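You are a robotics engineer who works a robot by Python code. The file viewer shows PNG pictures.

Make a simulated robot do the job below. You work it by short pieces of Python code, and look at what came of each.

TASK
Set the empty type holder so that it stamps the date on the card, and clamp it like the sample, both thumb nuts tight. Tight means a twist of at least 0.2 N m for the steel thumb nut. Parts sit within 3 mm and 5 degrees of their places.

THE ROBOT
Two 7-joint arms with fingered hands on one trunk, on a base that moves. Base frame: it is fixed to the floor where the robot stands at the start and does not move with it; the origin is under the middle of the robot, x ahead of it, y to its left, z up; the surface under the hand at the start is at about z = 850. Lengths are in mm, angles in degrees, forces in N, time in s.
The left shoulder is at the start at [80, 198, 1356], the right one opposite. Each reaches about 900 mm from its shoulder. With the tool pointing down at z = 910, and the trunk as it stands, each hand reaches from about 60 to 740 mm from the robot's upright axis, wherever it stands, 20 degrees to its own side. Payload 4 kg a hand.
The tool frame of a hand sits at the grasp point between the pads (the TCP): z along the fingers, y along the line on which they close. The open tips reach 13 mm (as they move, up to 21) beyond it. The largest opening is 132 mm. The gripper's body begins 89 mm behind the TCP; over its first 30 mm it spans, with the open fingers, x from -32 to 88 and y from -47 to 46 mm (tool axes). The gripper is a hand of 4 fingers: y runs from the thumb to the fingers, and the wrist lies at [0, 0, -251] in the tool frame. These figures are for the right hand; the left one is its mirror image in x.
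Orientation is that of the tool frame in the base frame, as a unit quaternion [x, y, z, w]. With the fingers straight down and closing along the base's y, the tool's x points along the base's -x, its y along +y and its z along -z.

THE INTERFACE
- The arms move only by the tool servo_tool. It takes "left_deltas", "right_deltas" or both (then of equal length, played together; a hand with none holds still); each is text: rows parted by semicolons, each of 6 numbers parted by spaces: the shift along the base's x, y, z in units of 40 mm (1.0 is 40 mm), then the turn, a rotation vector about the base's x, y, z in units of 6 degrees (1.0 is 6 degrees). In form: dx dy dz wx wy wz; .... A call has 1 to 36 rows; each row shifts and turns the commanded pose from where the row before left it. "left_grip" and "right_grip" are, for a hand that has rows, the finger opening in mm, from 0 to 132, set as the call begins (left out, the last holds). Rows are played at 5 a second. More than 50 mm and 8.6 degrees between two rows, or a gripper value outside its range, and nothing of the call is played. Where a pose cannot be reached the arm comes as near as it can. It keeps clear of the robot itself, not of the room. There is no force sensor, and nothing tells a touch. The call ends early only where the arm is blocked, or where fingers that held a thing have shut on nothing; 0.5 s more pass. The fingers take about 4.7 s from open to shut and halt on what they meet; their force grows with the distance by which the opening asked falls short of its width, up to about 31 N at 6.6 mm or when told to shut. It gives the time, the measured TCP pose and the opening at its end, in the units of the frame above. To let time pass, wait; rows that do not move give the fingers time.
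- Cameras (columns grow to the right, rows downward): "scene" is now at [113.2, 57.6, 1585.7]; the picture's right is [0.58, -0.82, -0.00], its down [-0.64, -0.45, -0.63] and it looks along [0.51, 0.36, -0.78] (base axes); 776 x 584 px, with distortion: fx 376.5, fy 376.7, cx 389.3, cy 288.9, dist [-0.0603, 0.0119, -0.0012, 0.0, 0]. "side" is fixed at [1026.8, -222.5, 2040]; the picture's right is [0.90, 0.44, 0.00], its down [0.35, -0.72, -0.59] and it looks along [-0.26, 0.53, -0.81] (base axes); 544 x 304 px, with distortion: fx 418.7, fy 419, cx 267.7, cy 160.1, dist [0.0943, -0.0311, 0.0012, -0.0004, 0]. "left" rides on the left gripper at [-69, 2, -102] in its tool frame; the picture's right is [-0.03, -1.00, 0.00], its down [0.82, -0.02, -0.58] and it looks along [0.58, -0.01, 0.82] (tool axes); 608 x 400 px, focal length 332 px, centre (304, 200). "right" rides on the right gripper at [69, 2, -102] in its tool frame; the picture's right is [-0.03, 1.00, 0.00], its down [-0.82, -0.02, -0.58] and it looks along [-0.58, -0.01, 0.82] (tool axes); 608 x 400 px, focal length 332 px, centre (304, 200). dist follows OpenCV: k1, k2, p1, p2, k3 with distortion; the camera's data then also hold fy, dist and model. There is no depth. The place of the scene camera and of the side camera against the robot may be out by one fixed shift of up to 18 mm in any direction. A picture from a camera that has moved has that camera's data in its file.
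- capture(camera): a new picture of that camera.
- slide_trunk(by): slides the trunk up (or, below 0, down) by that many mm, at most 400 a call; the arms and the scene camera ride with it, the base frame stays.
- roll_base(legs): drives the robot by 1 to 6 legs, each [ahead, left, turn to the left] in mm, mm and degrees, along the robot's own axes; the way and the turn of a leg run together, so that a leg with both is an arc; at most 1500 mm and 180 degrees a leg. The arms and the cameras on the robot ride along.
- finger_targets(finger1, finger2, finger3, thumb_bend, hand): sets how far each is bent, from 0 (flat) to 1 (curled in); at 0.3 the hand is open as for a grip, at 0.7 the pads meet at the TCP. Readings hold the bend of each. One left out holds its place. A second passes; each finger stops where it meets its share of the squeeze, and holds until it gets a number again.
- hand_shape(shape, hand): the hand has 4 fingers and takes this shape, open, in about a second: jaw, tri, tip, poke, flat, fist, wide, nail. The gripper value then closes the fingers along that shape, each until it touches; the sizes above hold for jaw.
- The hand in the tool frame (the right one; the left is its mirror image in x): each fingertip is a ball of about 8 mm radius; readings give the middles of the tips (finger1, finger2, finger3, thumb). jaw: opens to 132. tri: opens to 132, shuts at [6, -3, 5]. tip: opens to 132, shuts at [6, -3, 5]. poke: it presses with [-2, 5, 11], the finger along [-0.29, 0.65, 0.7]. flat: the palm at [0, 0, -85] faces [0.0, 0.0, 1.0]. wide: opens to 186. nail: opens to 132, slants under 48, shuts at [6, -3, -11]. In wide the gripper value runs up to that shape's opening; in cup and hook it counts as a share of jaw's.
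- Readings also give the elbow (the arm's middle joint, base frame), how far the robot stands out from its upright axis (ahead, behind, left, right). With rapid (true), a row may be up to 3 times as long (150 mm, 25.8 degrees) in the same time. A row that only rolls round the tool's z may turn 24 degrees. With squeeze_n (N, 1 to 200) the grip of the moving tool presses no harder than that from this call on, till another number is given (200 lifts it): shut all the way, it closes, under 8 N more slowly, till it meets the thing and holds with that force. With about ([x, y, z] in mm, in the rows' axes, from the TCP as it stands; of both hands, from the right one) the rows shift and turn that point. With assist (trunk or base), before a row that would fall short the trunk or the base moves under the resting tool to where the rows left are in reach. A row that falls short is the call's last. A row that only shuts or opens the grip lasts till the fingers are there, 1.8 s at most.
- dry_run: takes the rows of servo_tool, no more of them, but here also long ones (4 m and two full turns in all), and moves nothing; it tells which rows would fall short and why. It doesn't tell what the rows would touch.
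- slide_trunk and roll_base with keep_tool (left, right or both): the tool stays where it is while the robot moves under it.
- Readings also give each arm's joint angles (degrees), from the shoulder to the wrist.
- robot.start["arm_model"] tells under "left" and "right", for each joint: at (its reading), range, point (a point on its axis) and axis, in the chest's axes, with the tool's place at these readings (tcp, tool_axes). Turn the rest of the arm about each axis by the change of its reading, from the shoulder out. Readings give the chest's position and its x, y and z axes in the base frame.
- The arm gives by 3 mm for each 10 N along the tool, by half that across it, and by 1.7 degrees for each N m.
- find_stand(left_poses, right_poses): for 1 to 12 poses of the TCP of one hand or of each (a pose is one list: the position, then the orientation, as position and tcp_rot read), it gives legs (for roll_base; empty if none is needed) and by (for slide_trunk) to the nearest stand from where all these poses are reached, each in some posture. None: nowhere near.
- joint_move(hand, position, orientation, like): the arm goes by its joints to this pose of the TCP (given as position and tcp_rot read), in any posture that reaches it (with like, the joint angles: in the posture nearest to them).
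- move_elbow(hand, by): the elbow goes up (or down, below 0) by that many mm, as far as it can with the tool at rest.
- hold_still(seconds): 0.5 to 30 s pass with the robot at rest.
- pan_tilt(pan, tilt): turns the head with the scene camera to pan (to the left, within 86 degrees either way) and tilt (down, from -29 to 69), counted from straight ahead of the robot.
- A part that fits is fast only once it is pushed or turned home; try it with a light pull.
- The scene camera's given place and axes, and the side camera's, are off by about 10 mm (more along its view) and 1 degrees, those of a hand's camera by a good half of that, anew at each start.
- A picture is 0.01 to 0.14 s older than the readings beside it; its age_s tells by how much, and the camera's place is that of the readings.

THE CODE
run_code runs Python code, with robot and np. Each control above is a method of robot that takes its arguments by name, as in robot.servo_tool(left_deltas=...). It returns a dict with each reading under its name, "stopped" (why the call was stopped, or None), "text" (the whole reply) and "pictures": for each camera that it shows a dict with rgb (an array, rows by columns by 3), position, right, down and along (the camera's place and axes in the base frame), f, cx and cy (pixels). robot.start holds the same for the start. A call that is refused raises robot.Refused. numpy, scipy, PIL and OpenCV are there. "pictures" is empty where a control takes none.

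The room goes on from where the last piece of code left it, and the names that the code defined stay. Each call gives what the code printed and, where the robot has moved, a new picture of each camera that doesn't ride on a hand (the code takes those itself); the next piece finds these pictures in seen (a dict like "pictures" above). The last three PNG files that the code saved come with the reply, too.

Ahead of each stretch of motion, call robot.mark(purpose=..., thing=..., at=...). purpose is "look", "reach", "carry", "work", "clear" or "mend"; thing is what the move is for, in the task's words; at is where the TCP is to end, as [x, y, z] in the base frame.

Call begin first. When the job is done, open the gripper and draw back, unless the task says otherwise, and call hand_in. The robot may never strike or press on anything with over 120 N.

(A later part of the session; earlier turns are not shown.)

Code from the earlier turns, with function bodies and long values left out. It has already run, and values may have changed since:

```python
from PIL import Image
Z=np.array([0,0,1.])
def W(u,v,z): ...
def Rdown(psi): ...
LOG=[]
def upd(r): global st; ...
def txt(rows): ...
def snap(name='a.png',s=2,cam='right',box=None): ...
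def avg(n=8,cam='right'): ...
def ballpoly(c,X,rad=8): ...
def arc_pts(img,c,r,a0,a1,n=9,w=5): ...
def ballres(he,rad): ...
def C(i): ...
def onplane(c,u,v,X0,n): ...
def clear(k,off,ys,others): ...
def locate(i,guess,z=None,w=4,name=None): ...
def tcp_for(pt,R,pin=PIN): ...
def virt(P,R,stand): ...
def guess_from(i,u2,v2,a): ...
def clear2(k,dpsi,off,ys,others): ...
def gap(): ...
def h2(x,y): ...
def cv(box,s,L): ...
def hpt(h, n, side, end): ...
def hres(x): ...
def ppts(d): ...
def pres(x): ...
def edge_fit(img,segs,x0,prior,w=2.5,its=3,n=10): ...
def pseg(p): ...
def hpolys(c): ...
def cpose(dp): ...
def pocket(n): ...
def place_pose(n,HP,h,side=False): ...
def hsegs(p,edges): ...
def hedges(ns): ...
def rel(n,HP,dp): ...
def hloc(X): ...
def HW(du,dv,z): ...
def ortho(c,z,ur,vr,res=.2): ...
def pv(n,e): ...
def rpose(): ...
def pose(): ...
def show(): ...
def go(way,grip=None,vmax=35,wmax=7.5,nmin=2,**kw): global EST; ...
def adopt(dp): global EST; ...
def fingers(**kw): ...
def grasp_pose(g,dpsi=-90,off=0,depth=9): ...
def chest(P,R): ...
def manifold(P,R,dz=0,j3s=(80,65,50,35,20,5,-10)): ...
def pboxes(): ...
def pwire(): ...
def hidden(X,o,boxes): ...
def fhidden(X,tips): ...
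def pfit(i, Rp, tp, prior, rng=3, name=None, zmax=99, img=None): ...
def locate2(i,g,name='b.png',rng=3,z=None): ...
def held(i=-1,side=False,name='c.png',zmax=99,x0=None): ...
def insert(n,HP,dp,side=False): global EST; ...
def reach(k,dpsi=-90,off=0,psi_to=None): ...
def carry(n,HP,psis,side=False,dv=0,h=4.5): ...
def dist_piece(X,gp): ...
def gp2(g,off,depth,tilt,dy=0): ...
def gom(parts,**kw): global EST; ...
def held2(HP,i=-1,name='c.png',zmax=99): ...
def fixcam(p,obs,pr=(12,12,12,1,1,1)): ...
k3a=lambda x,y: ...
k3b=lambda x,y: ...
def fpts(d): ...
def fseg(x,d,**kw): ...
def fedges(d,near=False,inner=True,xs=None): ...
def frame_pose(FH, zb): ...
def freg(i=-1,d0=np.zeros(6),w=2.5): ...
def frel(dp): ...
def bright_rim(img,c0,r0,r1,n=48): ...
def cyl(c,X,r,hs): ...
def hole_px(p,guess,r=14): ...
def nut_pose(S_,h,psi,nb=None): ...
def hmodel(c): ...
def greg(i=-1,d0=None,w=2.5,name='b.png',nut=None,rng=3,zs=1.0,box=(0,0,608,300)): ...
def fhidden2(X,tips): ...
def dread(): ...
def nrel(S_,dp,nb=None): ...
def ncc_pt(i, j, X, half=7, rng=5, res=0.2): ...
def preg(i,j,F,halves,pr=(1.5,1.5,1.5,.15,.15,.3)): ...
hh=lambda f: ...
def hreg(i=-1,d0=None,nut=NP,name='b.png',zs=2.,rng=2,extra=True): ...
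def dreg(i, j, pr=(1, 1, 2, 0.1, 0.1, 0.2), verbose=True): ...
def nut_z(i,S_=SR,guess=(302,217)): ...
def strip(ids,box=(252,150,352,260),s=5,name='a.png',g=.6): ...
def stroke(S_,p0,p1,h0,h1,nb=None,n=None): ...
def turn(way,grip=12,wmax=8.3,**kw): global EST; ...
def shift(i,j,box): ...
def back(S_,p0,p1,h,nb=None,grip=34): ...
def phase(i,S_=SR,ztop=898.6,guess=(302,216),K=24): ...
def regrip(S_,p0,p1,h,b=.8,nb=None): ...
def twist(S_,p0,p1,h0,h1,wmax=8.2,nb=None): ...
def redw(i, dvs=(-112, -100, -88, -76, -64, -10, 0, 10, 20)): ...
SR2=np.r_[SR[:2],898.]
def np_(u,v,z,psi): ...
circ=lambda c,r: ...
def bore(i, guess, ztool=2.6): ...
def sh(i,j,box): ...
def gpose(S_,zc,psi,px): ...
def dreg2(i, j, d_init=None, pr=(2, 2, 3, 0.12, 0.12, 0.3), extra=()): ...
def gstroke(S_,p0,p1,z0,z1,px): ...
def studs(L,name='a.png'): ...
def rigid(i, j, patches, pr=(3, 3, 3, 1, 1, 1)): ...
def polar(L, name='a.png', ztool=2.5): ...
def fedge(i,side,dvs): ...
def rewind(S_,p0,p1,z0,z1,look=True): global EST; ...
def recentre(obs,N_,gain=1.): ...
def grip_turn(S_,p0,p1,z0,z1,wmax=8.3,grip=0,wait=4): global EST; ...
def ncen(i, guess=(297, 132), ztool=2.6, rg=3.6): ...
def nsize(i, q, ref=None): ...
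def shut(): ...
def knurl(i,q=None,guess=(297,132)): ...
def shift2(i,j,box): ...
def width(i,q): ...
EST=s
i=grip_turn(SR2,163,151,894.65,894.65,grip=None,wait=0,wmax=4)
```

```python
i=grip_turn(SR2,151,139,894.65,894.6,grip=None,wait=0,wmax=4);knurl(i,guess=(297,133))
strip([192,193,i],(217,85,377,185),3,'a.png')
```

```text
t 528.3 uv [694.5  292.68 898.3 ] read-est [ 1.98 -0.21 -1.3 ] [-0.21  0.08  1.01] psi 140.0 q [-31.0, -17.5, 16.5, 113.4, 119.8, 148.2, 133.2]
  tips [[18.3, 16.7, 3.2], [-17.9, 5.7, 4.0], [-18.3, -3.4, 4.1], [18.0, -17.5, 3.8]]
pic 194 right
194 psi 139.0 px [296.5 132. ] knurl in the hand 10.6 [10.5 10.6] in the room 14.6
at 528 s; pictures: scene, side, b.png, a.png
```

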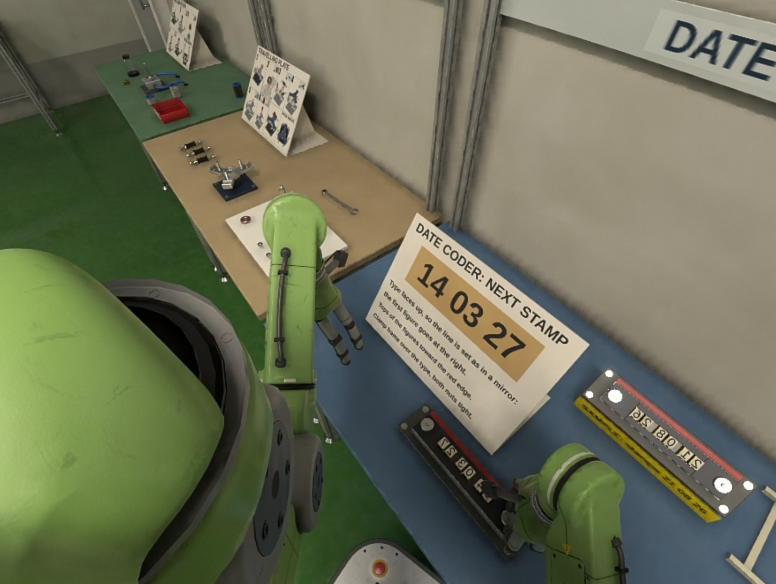

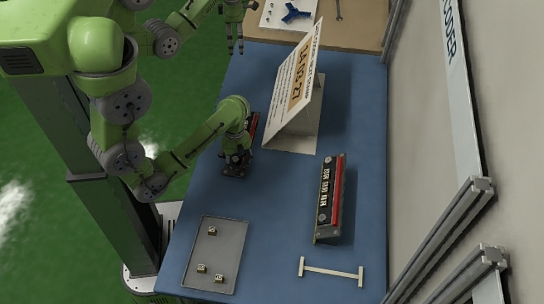

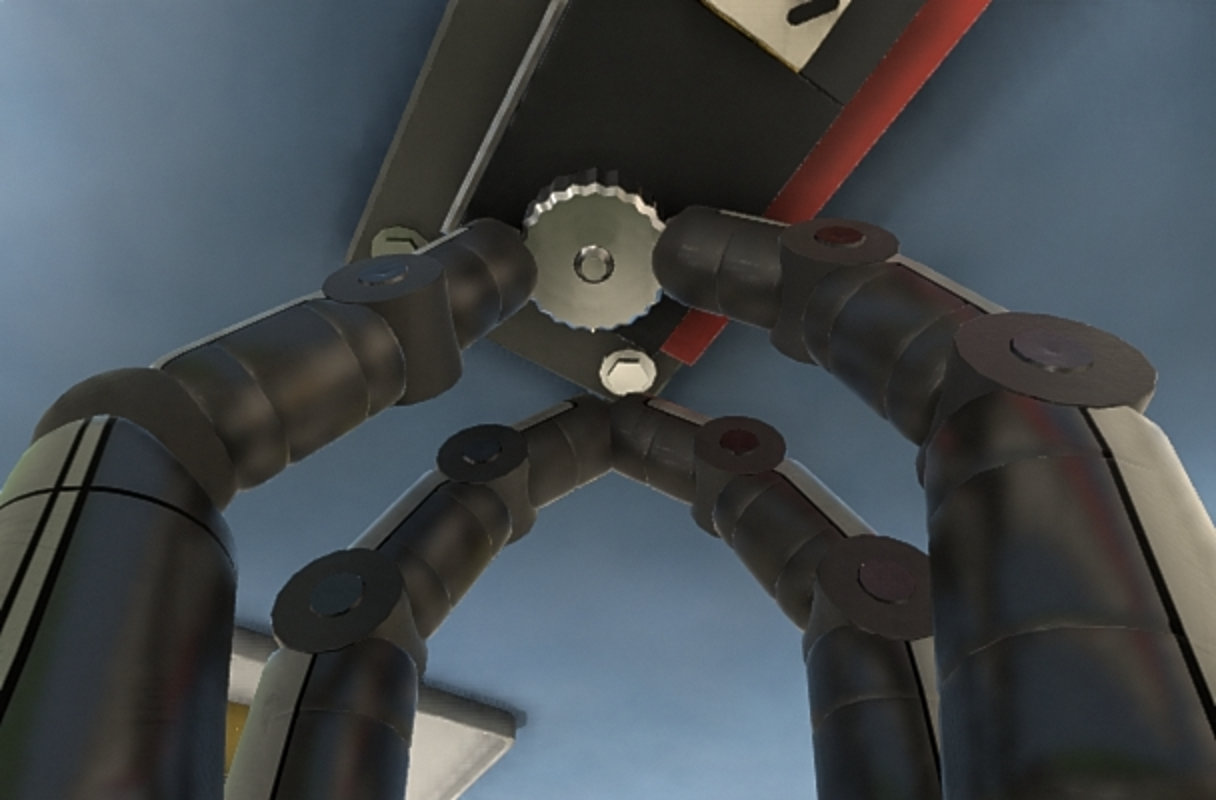

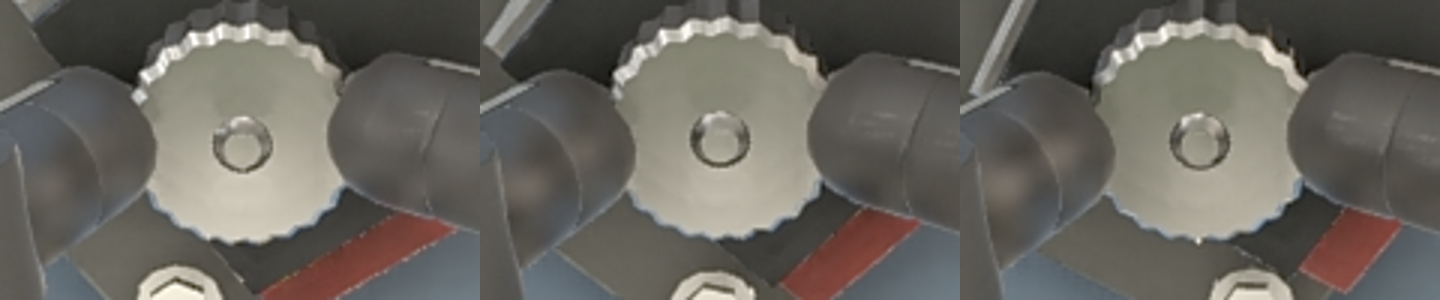

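```python
i=grip_turn(SR2,139,126,894.6,894.6,grip=None,wait=0,wmax=4.5);knurl(i,guess=(297,136))
strip([193,194,i],(217,85,377,185),3,'a.png')
```

```text
t 529.6 uv [689.49 288.3  899.4 ] read-est [ 0.62 -2.78 -0.2 ] [-0.31  0.16  0.51] psi 126.5 q [-31.1, -17.2, 14.6, 115.2, 119.2, 148.8, 146.3]
  tips [[18.3, 16.7, 3.2], [-17.9, 5.7, 4.0], [-18.3, -3.4, 4.1], [18.6, -17.1, 3.8]]
pic 195 right
195 psi 126.0 px [290.  137.8] knurl in the hand nan [9.1 nan] in the room nan
at 530 s; pictures: scene, side, b.png, a.png
```

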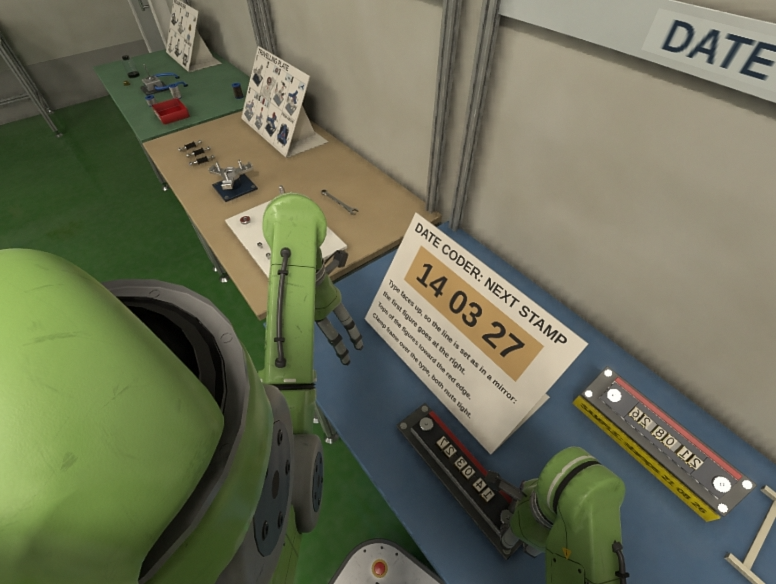

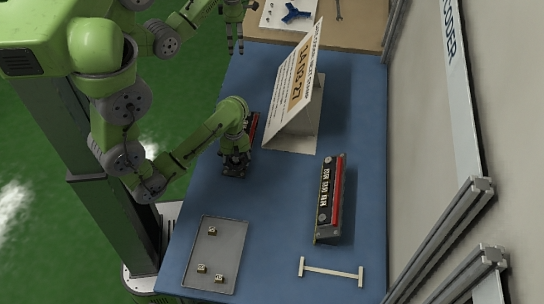

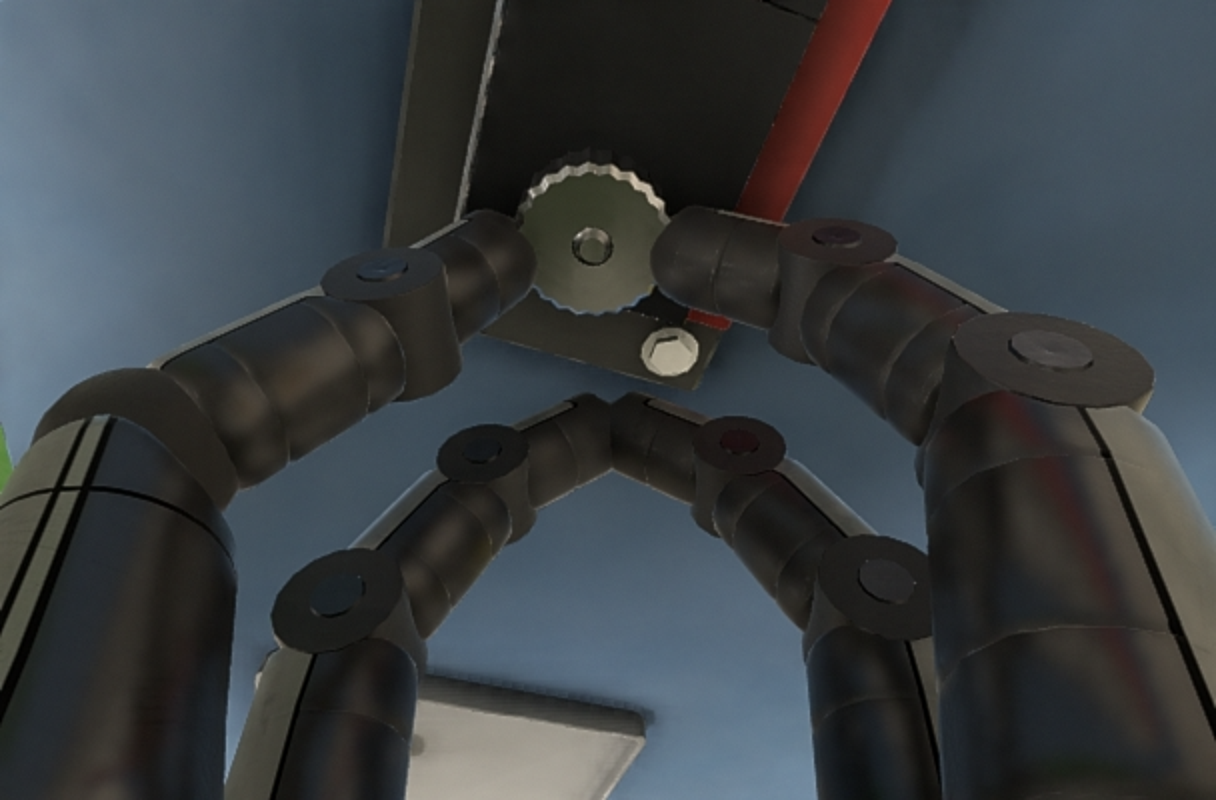

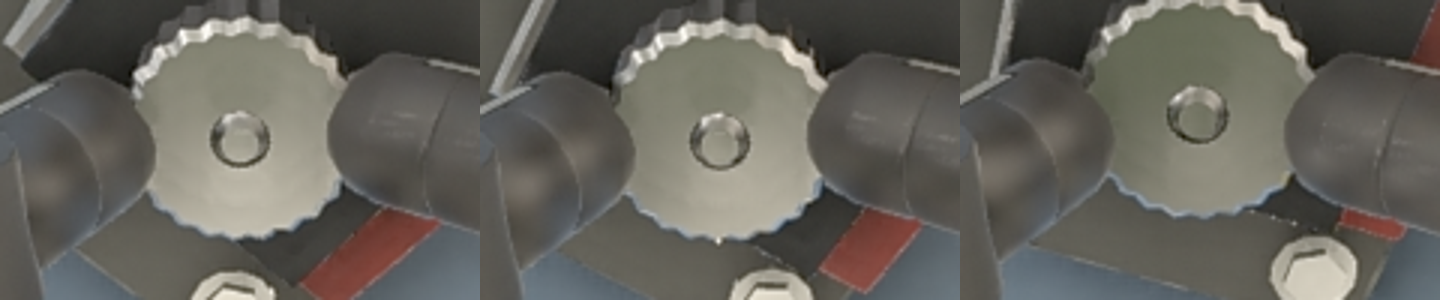

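```python
knurl(195,guess=(296,123))
robot.mark(purpose='clear',thing='thumb nut',at=[float(x) for x in EST[0]])
r=upd(robot.servo_tool(right_deltas=txt([np.zeros(6)]*3),right_grip=34));print(r.get('stopped'));show()
p=snap('a.png');p['rgb']=avg(4);i=len(LOG)-1
pt=[((180,5,260,95),870.),((370,5,440,95),880.),((318,160,358,195),858.),((215,330,335,398),858.)]
rigid(195,i,pt)
```

```text
195 psi 126.0 px [295.9 123.2] knurl in the hand 0.0 [14.6  0.5] in the room 6.0
None
t 531.5 uv [692.56 291.37 897.7 ] read-est [ 3.69  0.29 -1.9 ] [-0.41 -0.05  0.1 ] psi 126.1 q [-31.4, -16.9, 14.3, 115.2, 119.4, 148.4, 147.3]
  tips [[17.3, 25.3, 5.2], [-17.6, 24.2, 5.0], [-17.8, -24.0, 5.5], [19.3, -26.3, 4.8]]
pic 196 right
195 196 shift [ 0.75  2.95 -0.8 ] turn [-0.13 -0.13 -0.49] sd [0.01 0.01 0.01 0.01 0.01 0.  ]
at 531 s; pictures: scene, side, a.png
```

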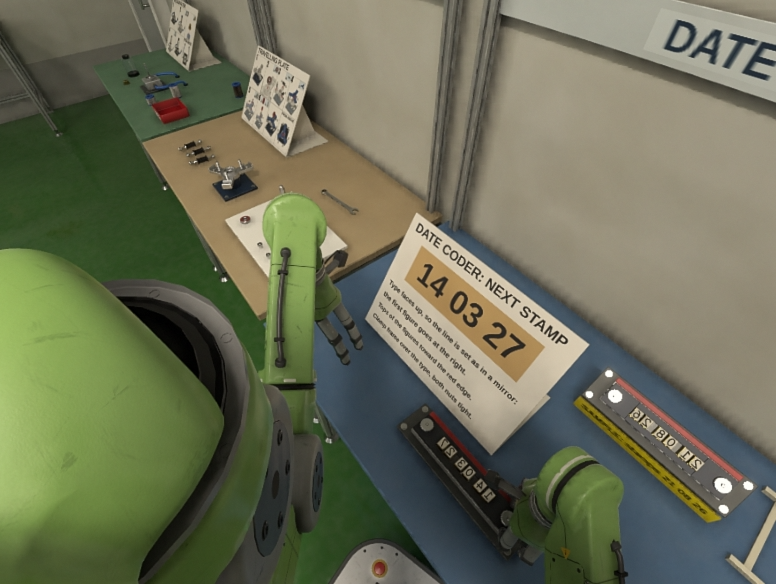

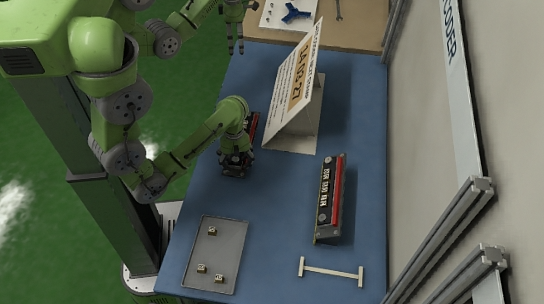

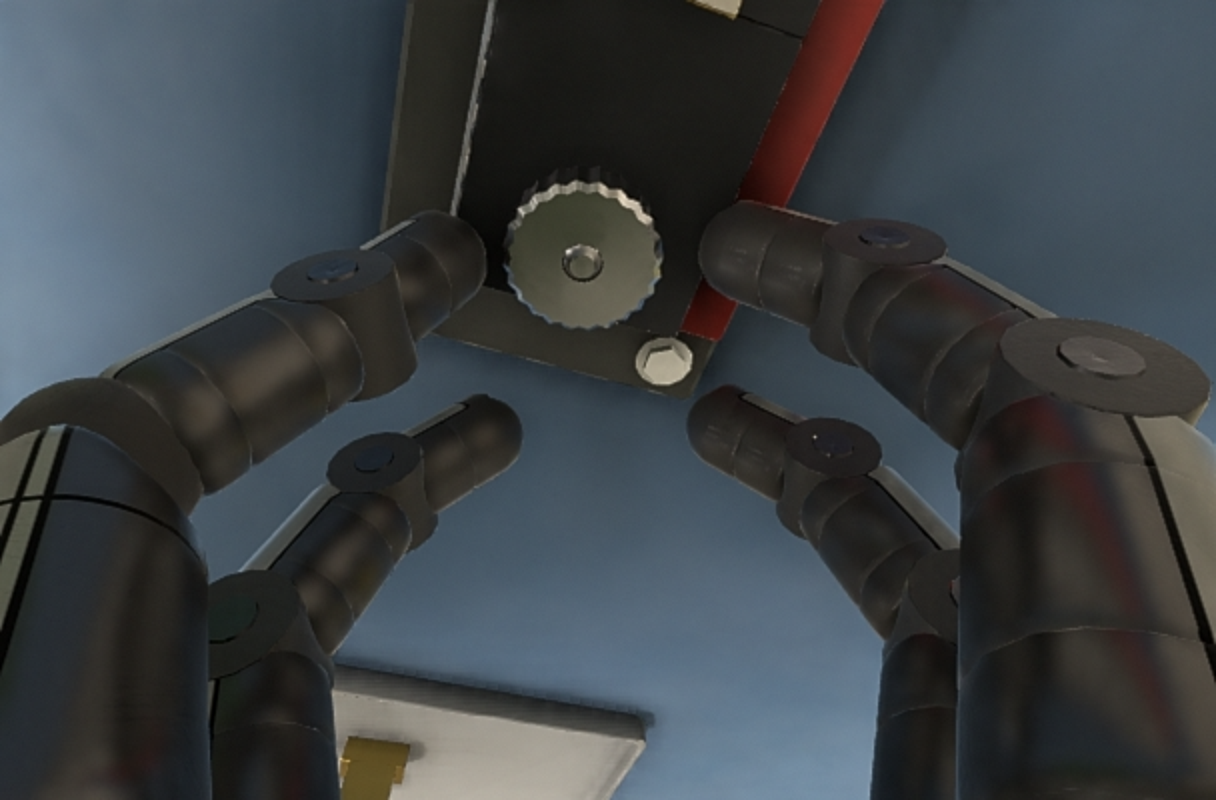

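```python
knurl(196,guess=(291,131))
P0=EST[0].copy();P1=W(695,355,1040)
way=[(P0+8*Z,Rdown(126)),(P0+26*Z,Rdown(126))]
for f in np.linspace(0,1,9)[1:]:
    s_=f*f*(3-2*f);e_=1-(1-f)**1.6
    P=P0+26*Z;way.append((np.r_[(P+(P1-P)*s_)[:2],P[2]+(P1[2]-P[2])*e_],Rdown(126+56*f)))
robot.mark(purpose='clear',thing='type holder',at=[float(x) for x in P1])
go(way,grip=60,nmin=1,wmax=8)
p=snap('a.png');p['rgb']=avg(5)
Image.fromarray((255*(np.clip(p['rgb'],0,255)/255.)**.7).astype(np.uint8)).crop((150,0,608,200)).resize((1374,600),Image.BICUBIC).save('a.png')
s=avg(5,'scene');Image.fromarray(np.clip(s,0,255).astype(np.uint8)).crop((356,200,776,584)).resize((1260,1152),Image.BICUBIC).save('b.png')
s=avg(5,'side');Image.fromarray(np.clip(s,0,255).astype(np.uint8)).crop((140,0,400,304)).resize((1040,1216),Image.BICUBIC).save('c.png')
```

```text
196 psi 126.0 px [290.7 131.4] knurl in the hand 0.5 [0.1 0.9] in the room 6.5
t 533.7 uv [ 698.54  352.82 1037.7 ] read-est [ 3.54 -2.18 -2.3 ] [-0.23 -0.   -0.17] psi 181.8 q [-38.1, -39.9, 87.5, 70.1, 106.4, 163.1, 85.3]
  tips [[17.3, 38.1, 5.1], [-18.0, 38.5, 5.1], [-18.3, -37.8, 4.7], [19.1, -37.5, 4.5]]
pic 197 right
at 534 s; pictures: scene, side, a.png, b.png, c.png
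```

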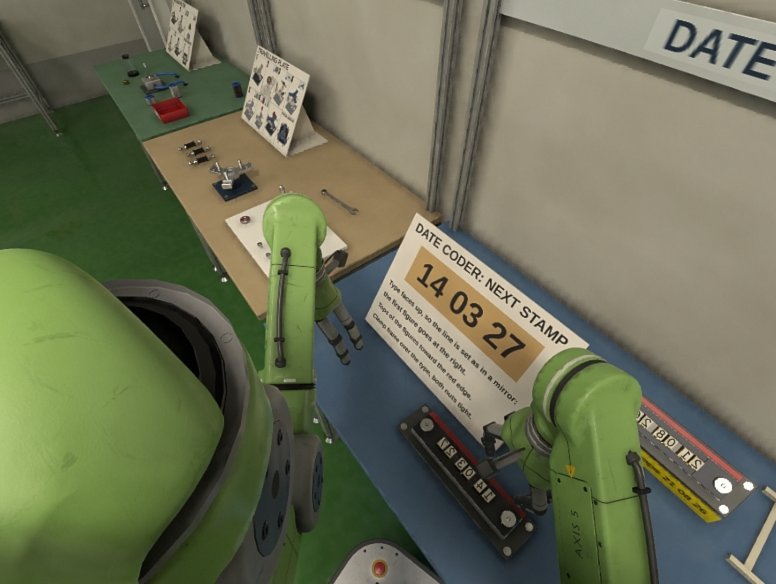

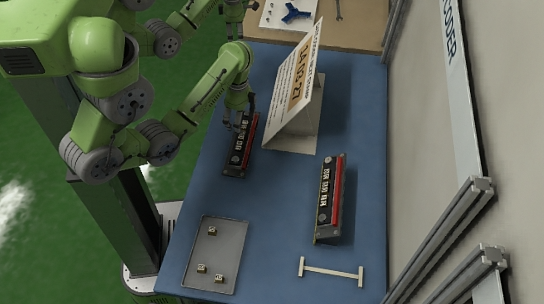

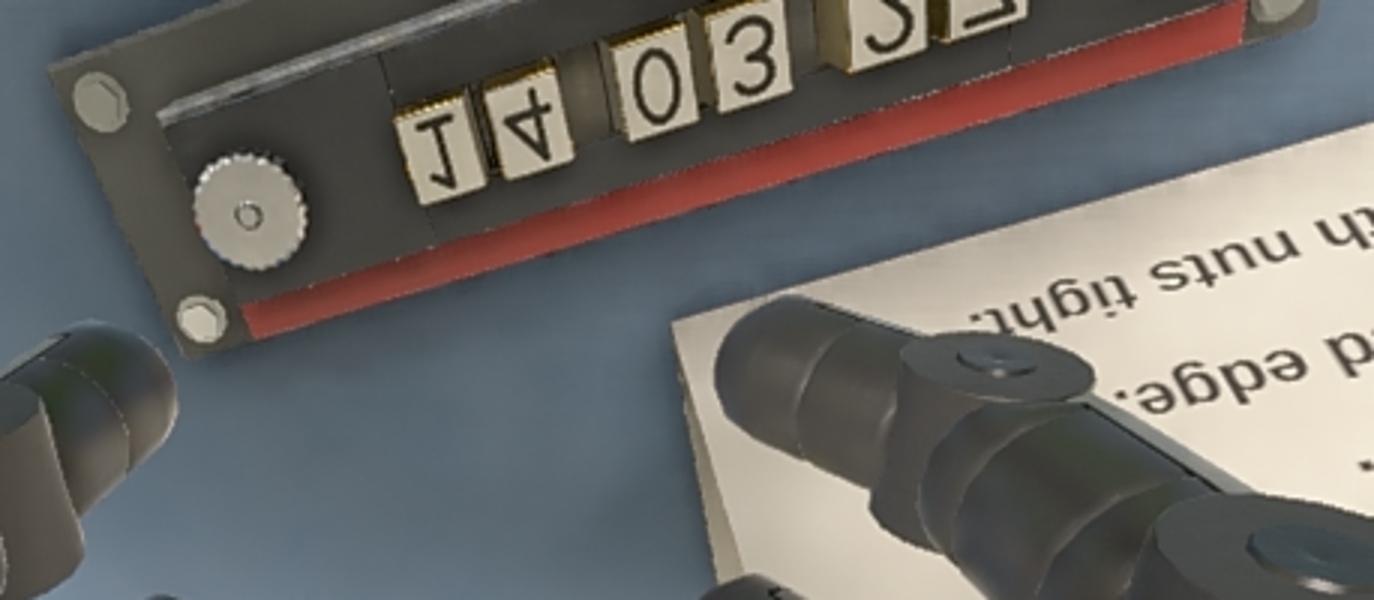

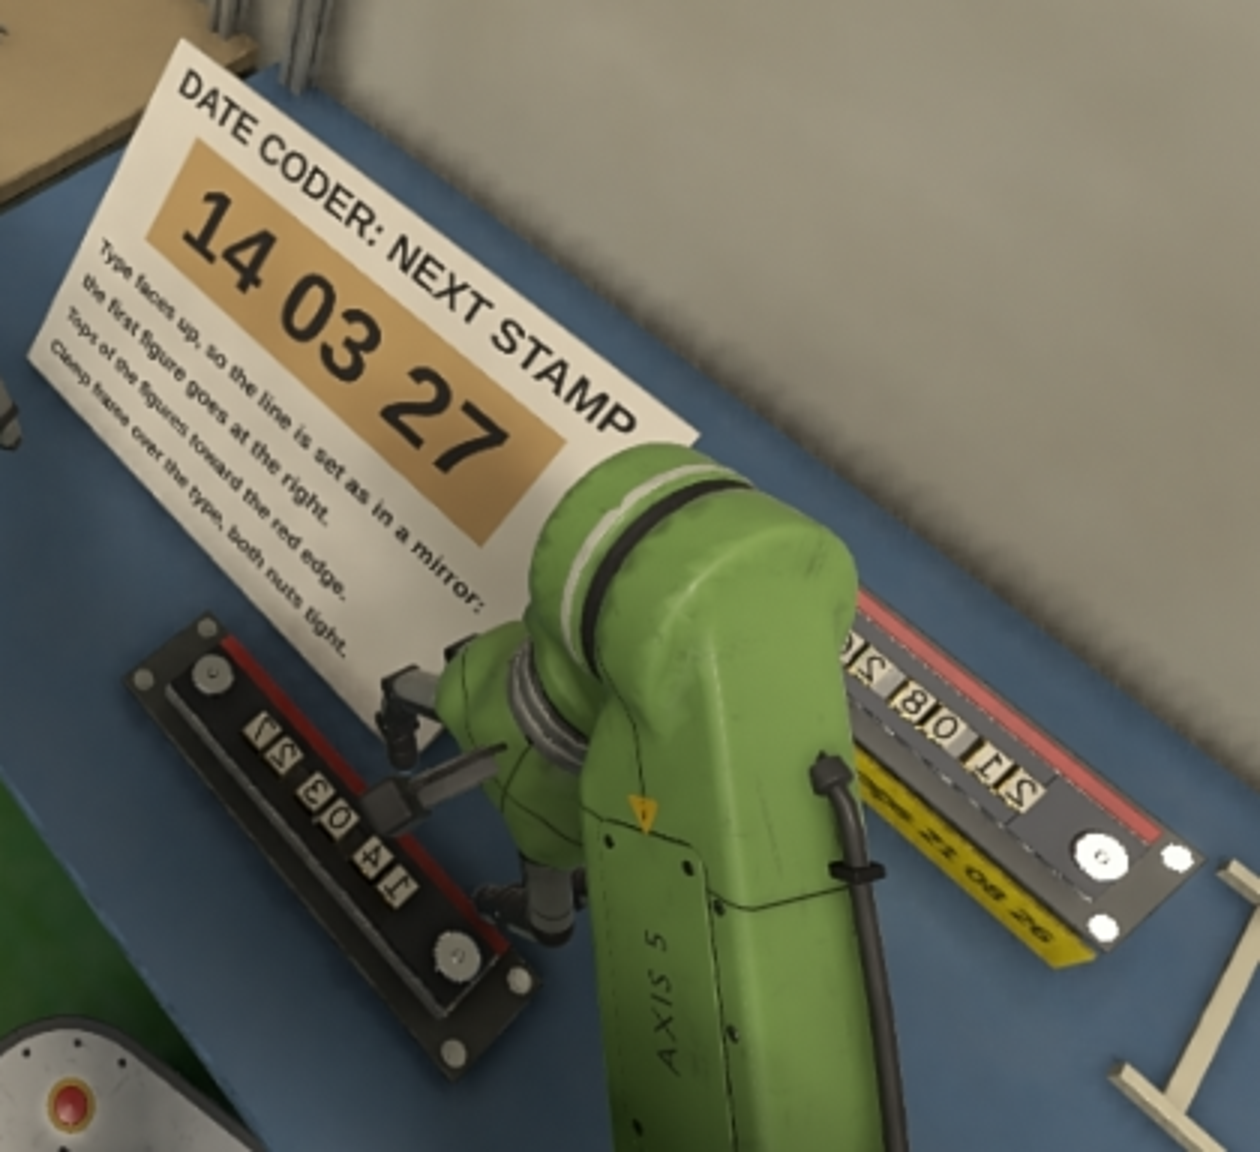

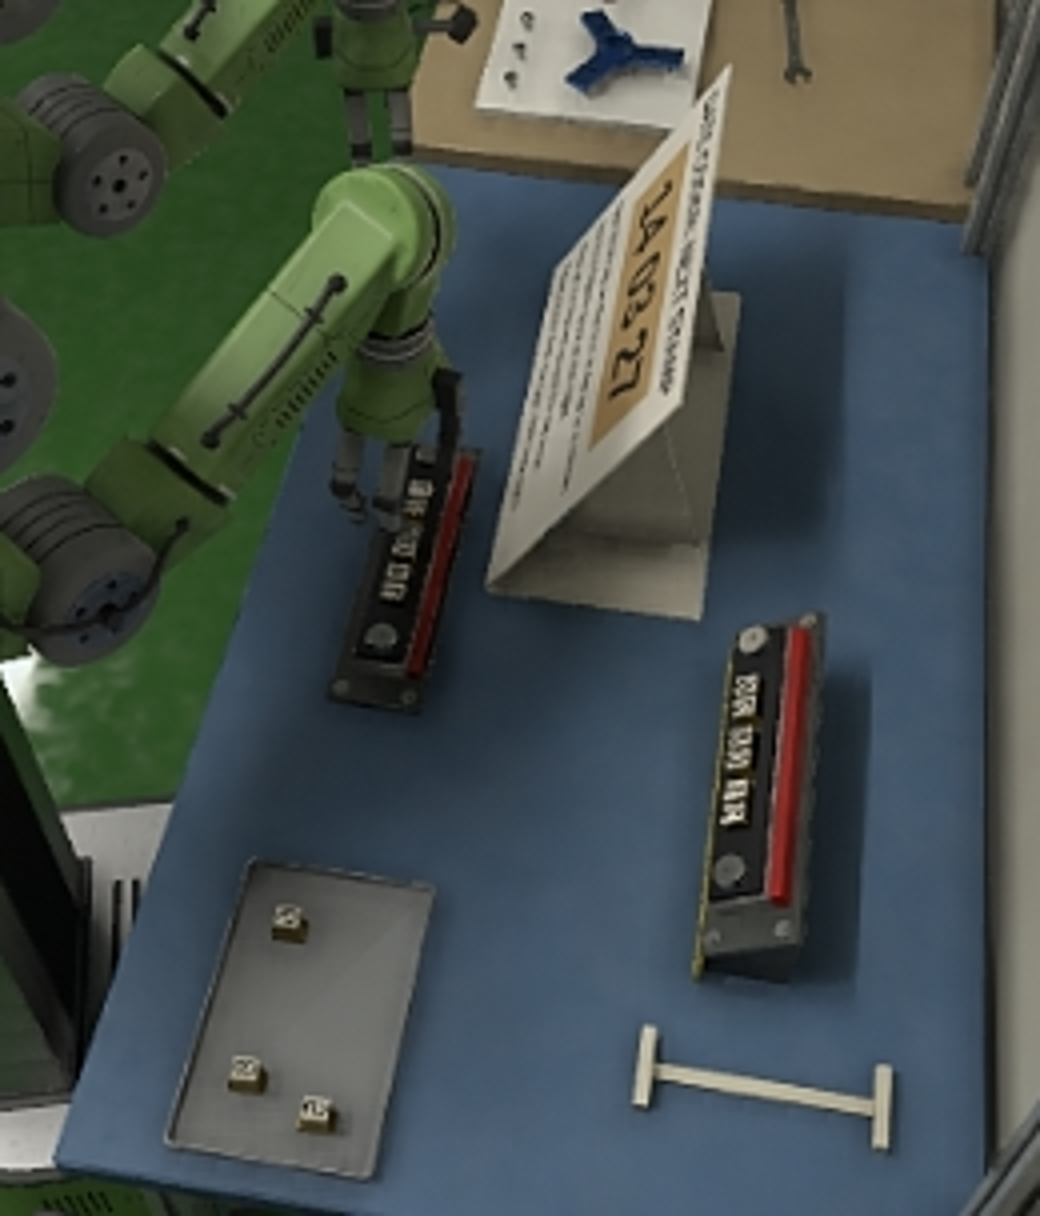

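```python
s=avg(8,'scene');im=Image.fromarray((255*(np.clip(s,0,255)/255.)**.8).astype(np.uint8)).crop((367,380,567,580)).resize((1400,1400),Image.LANCZOS).rotate(49,Image.BICUBIC).transpose(Image.FLIP_LEFT_RIGHT).crop((0,450,1400,950));im.save('a.png')
```

```text
at 534 s; pictures: a.png
```

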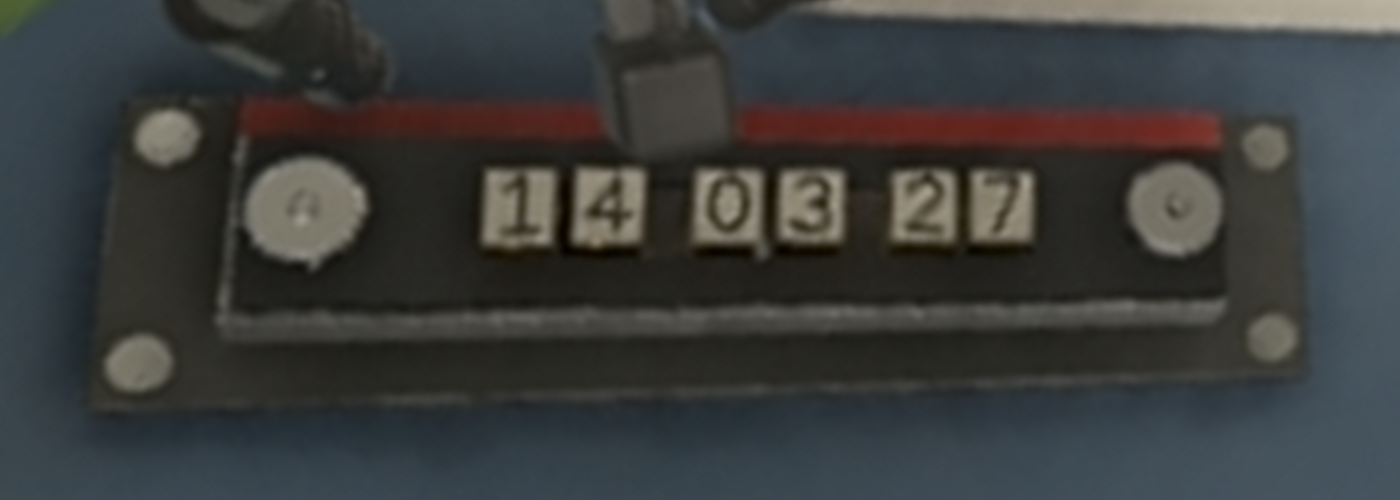

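Request:
hand_in()

```text
Handed in.
```

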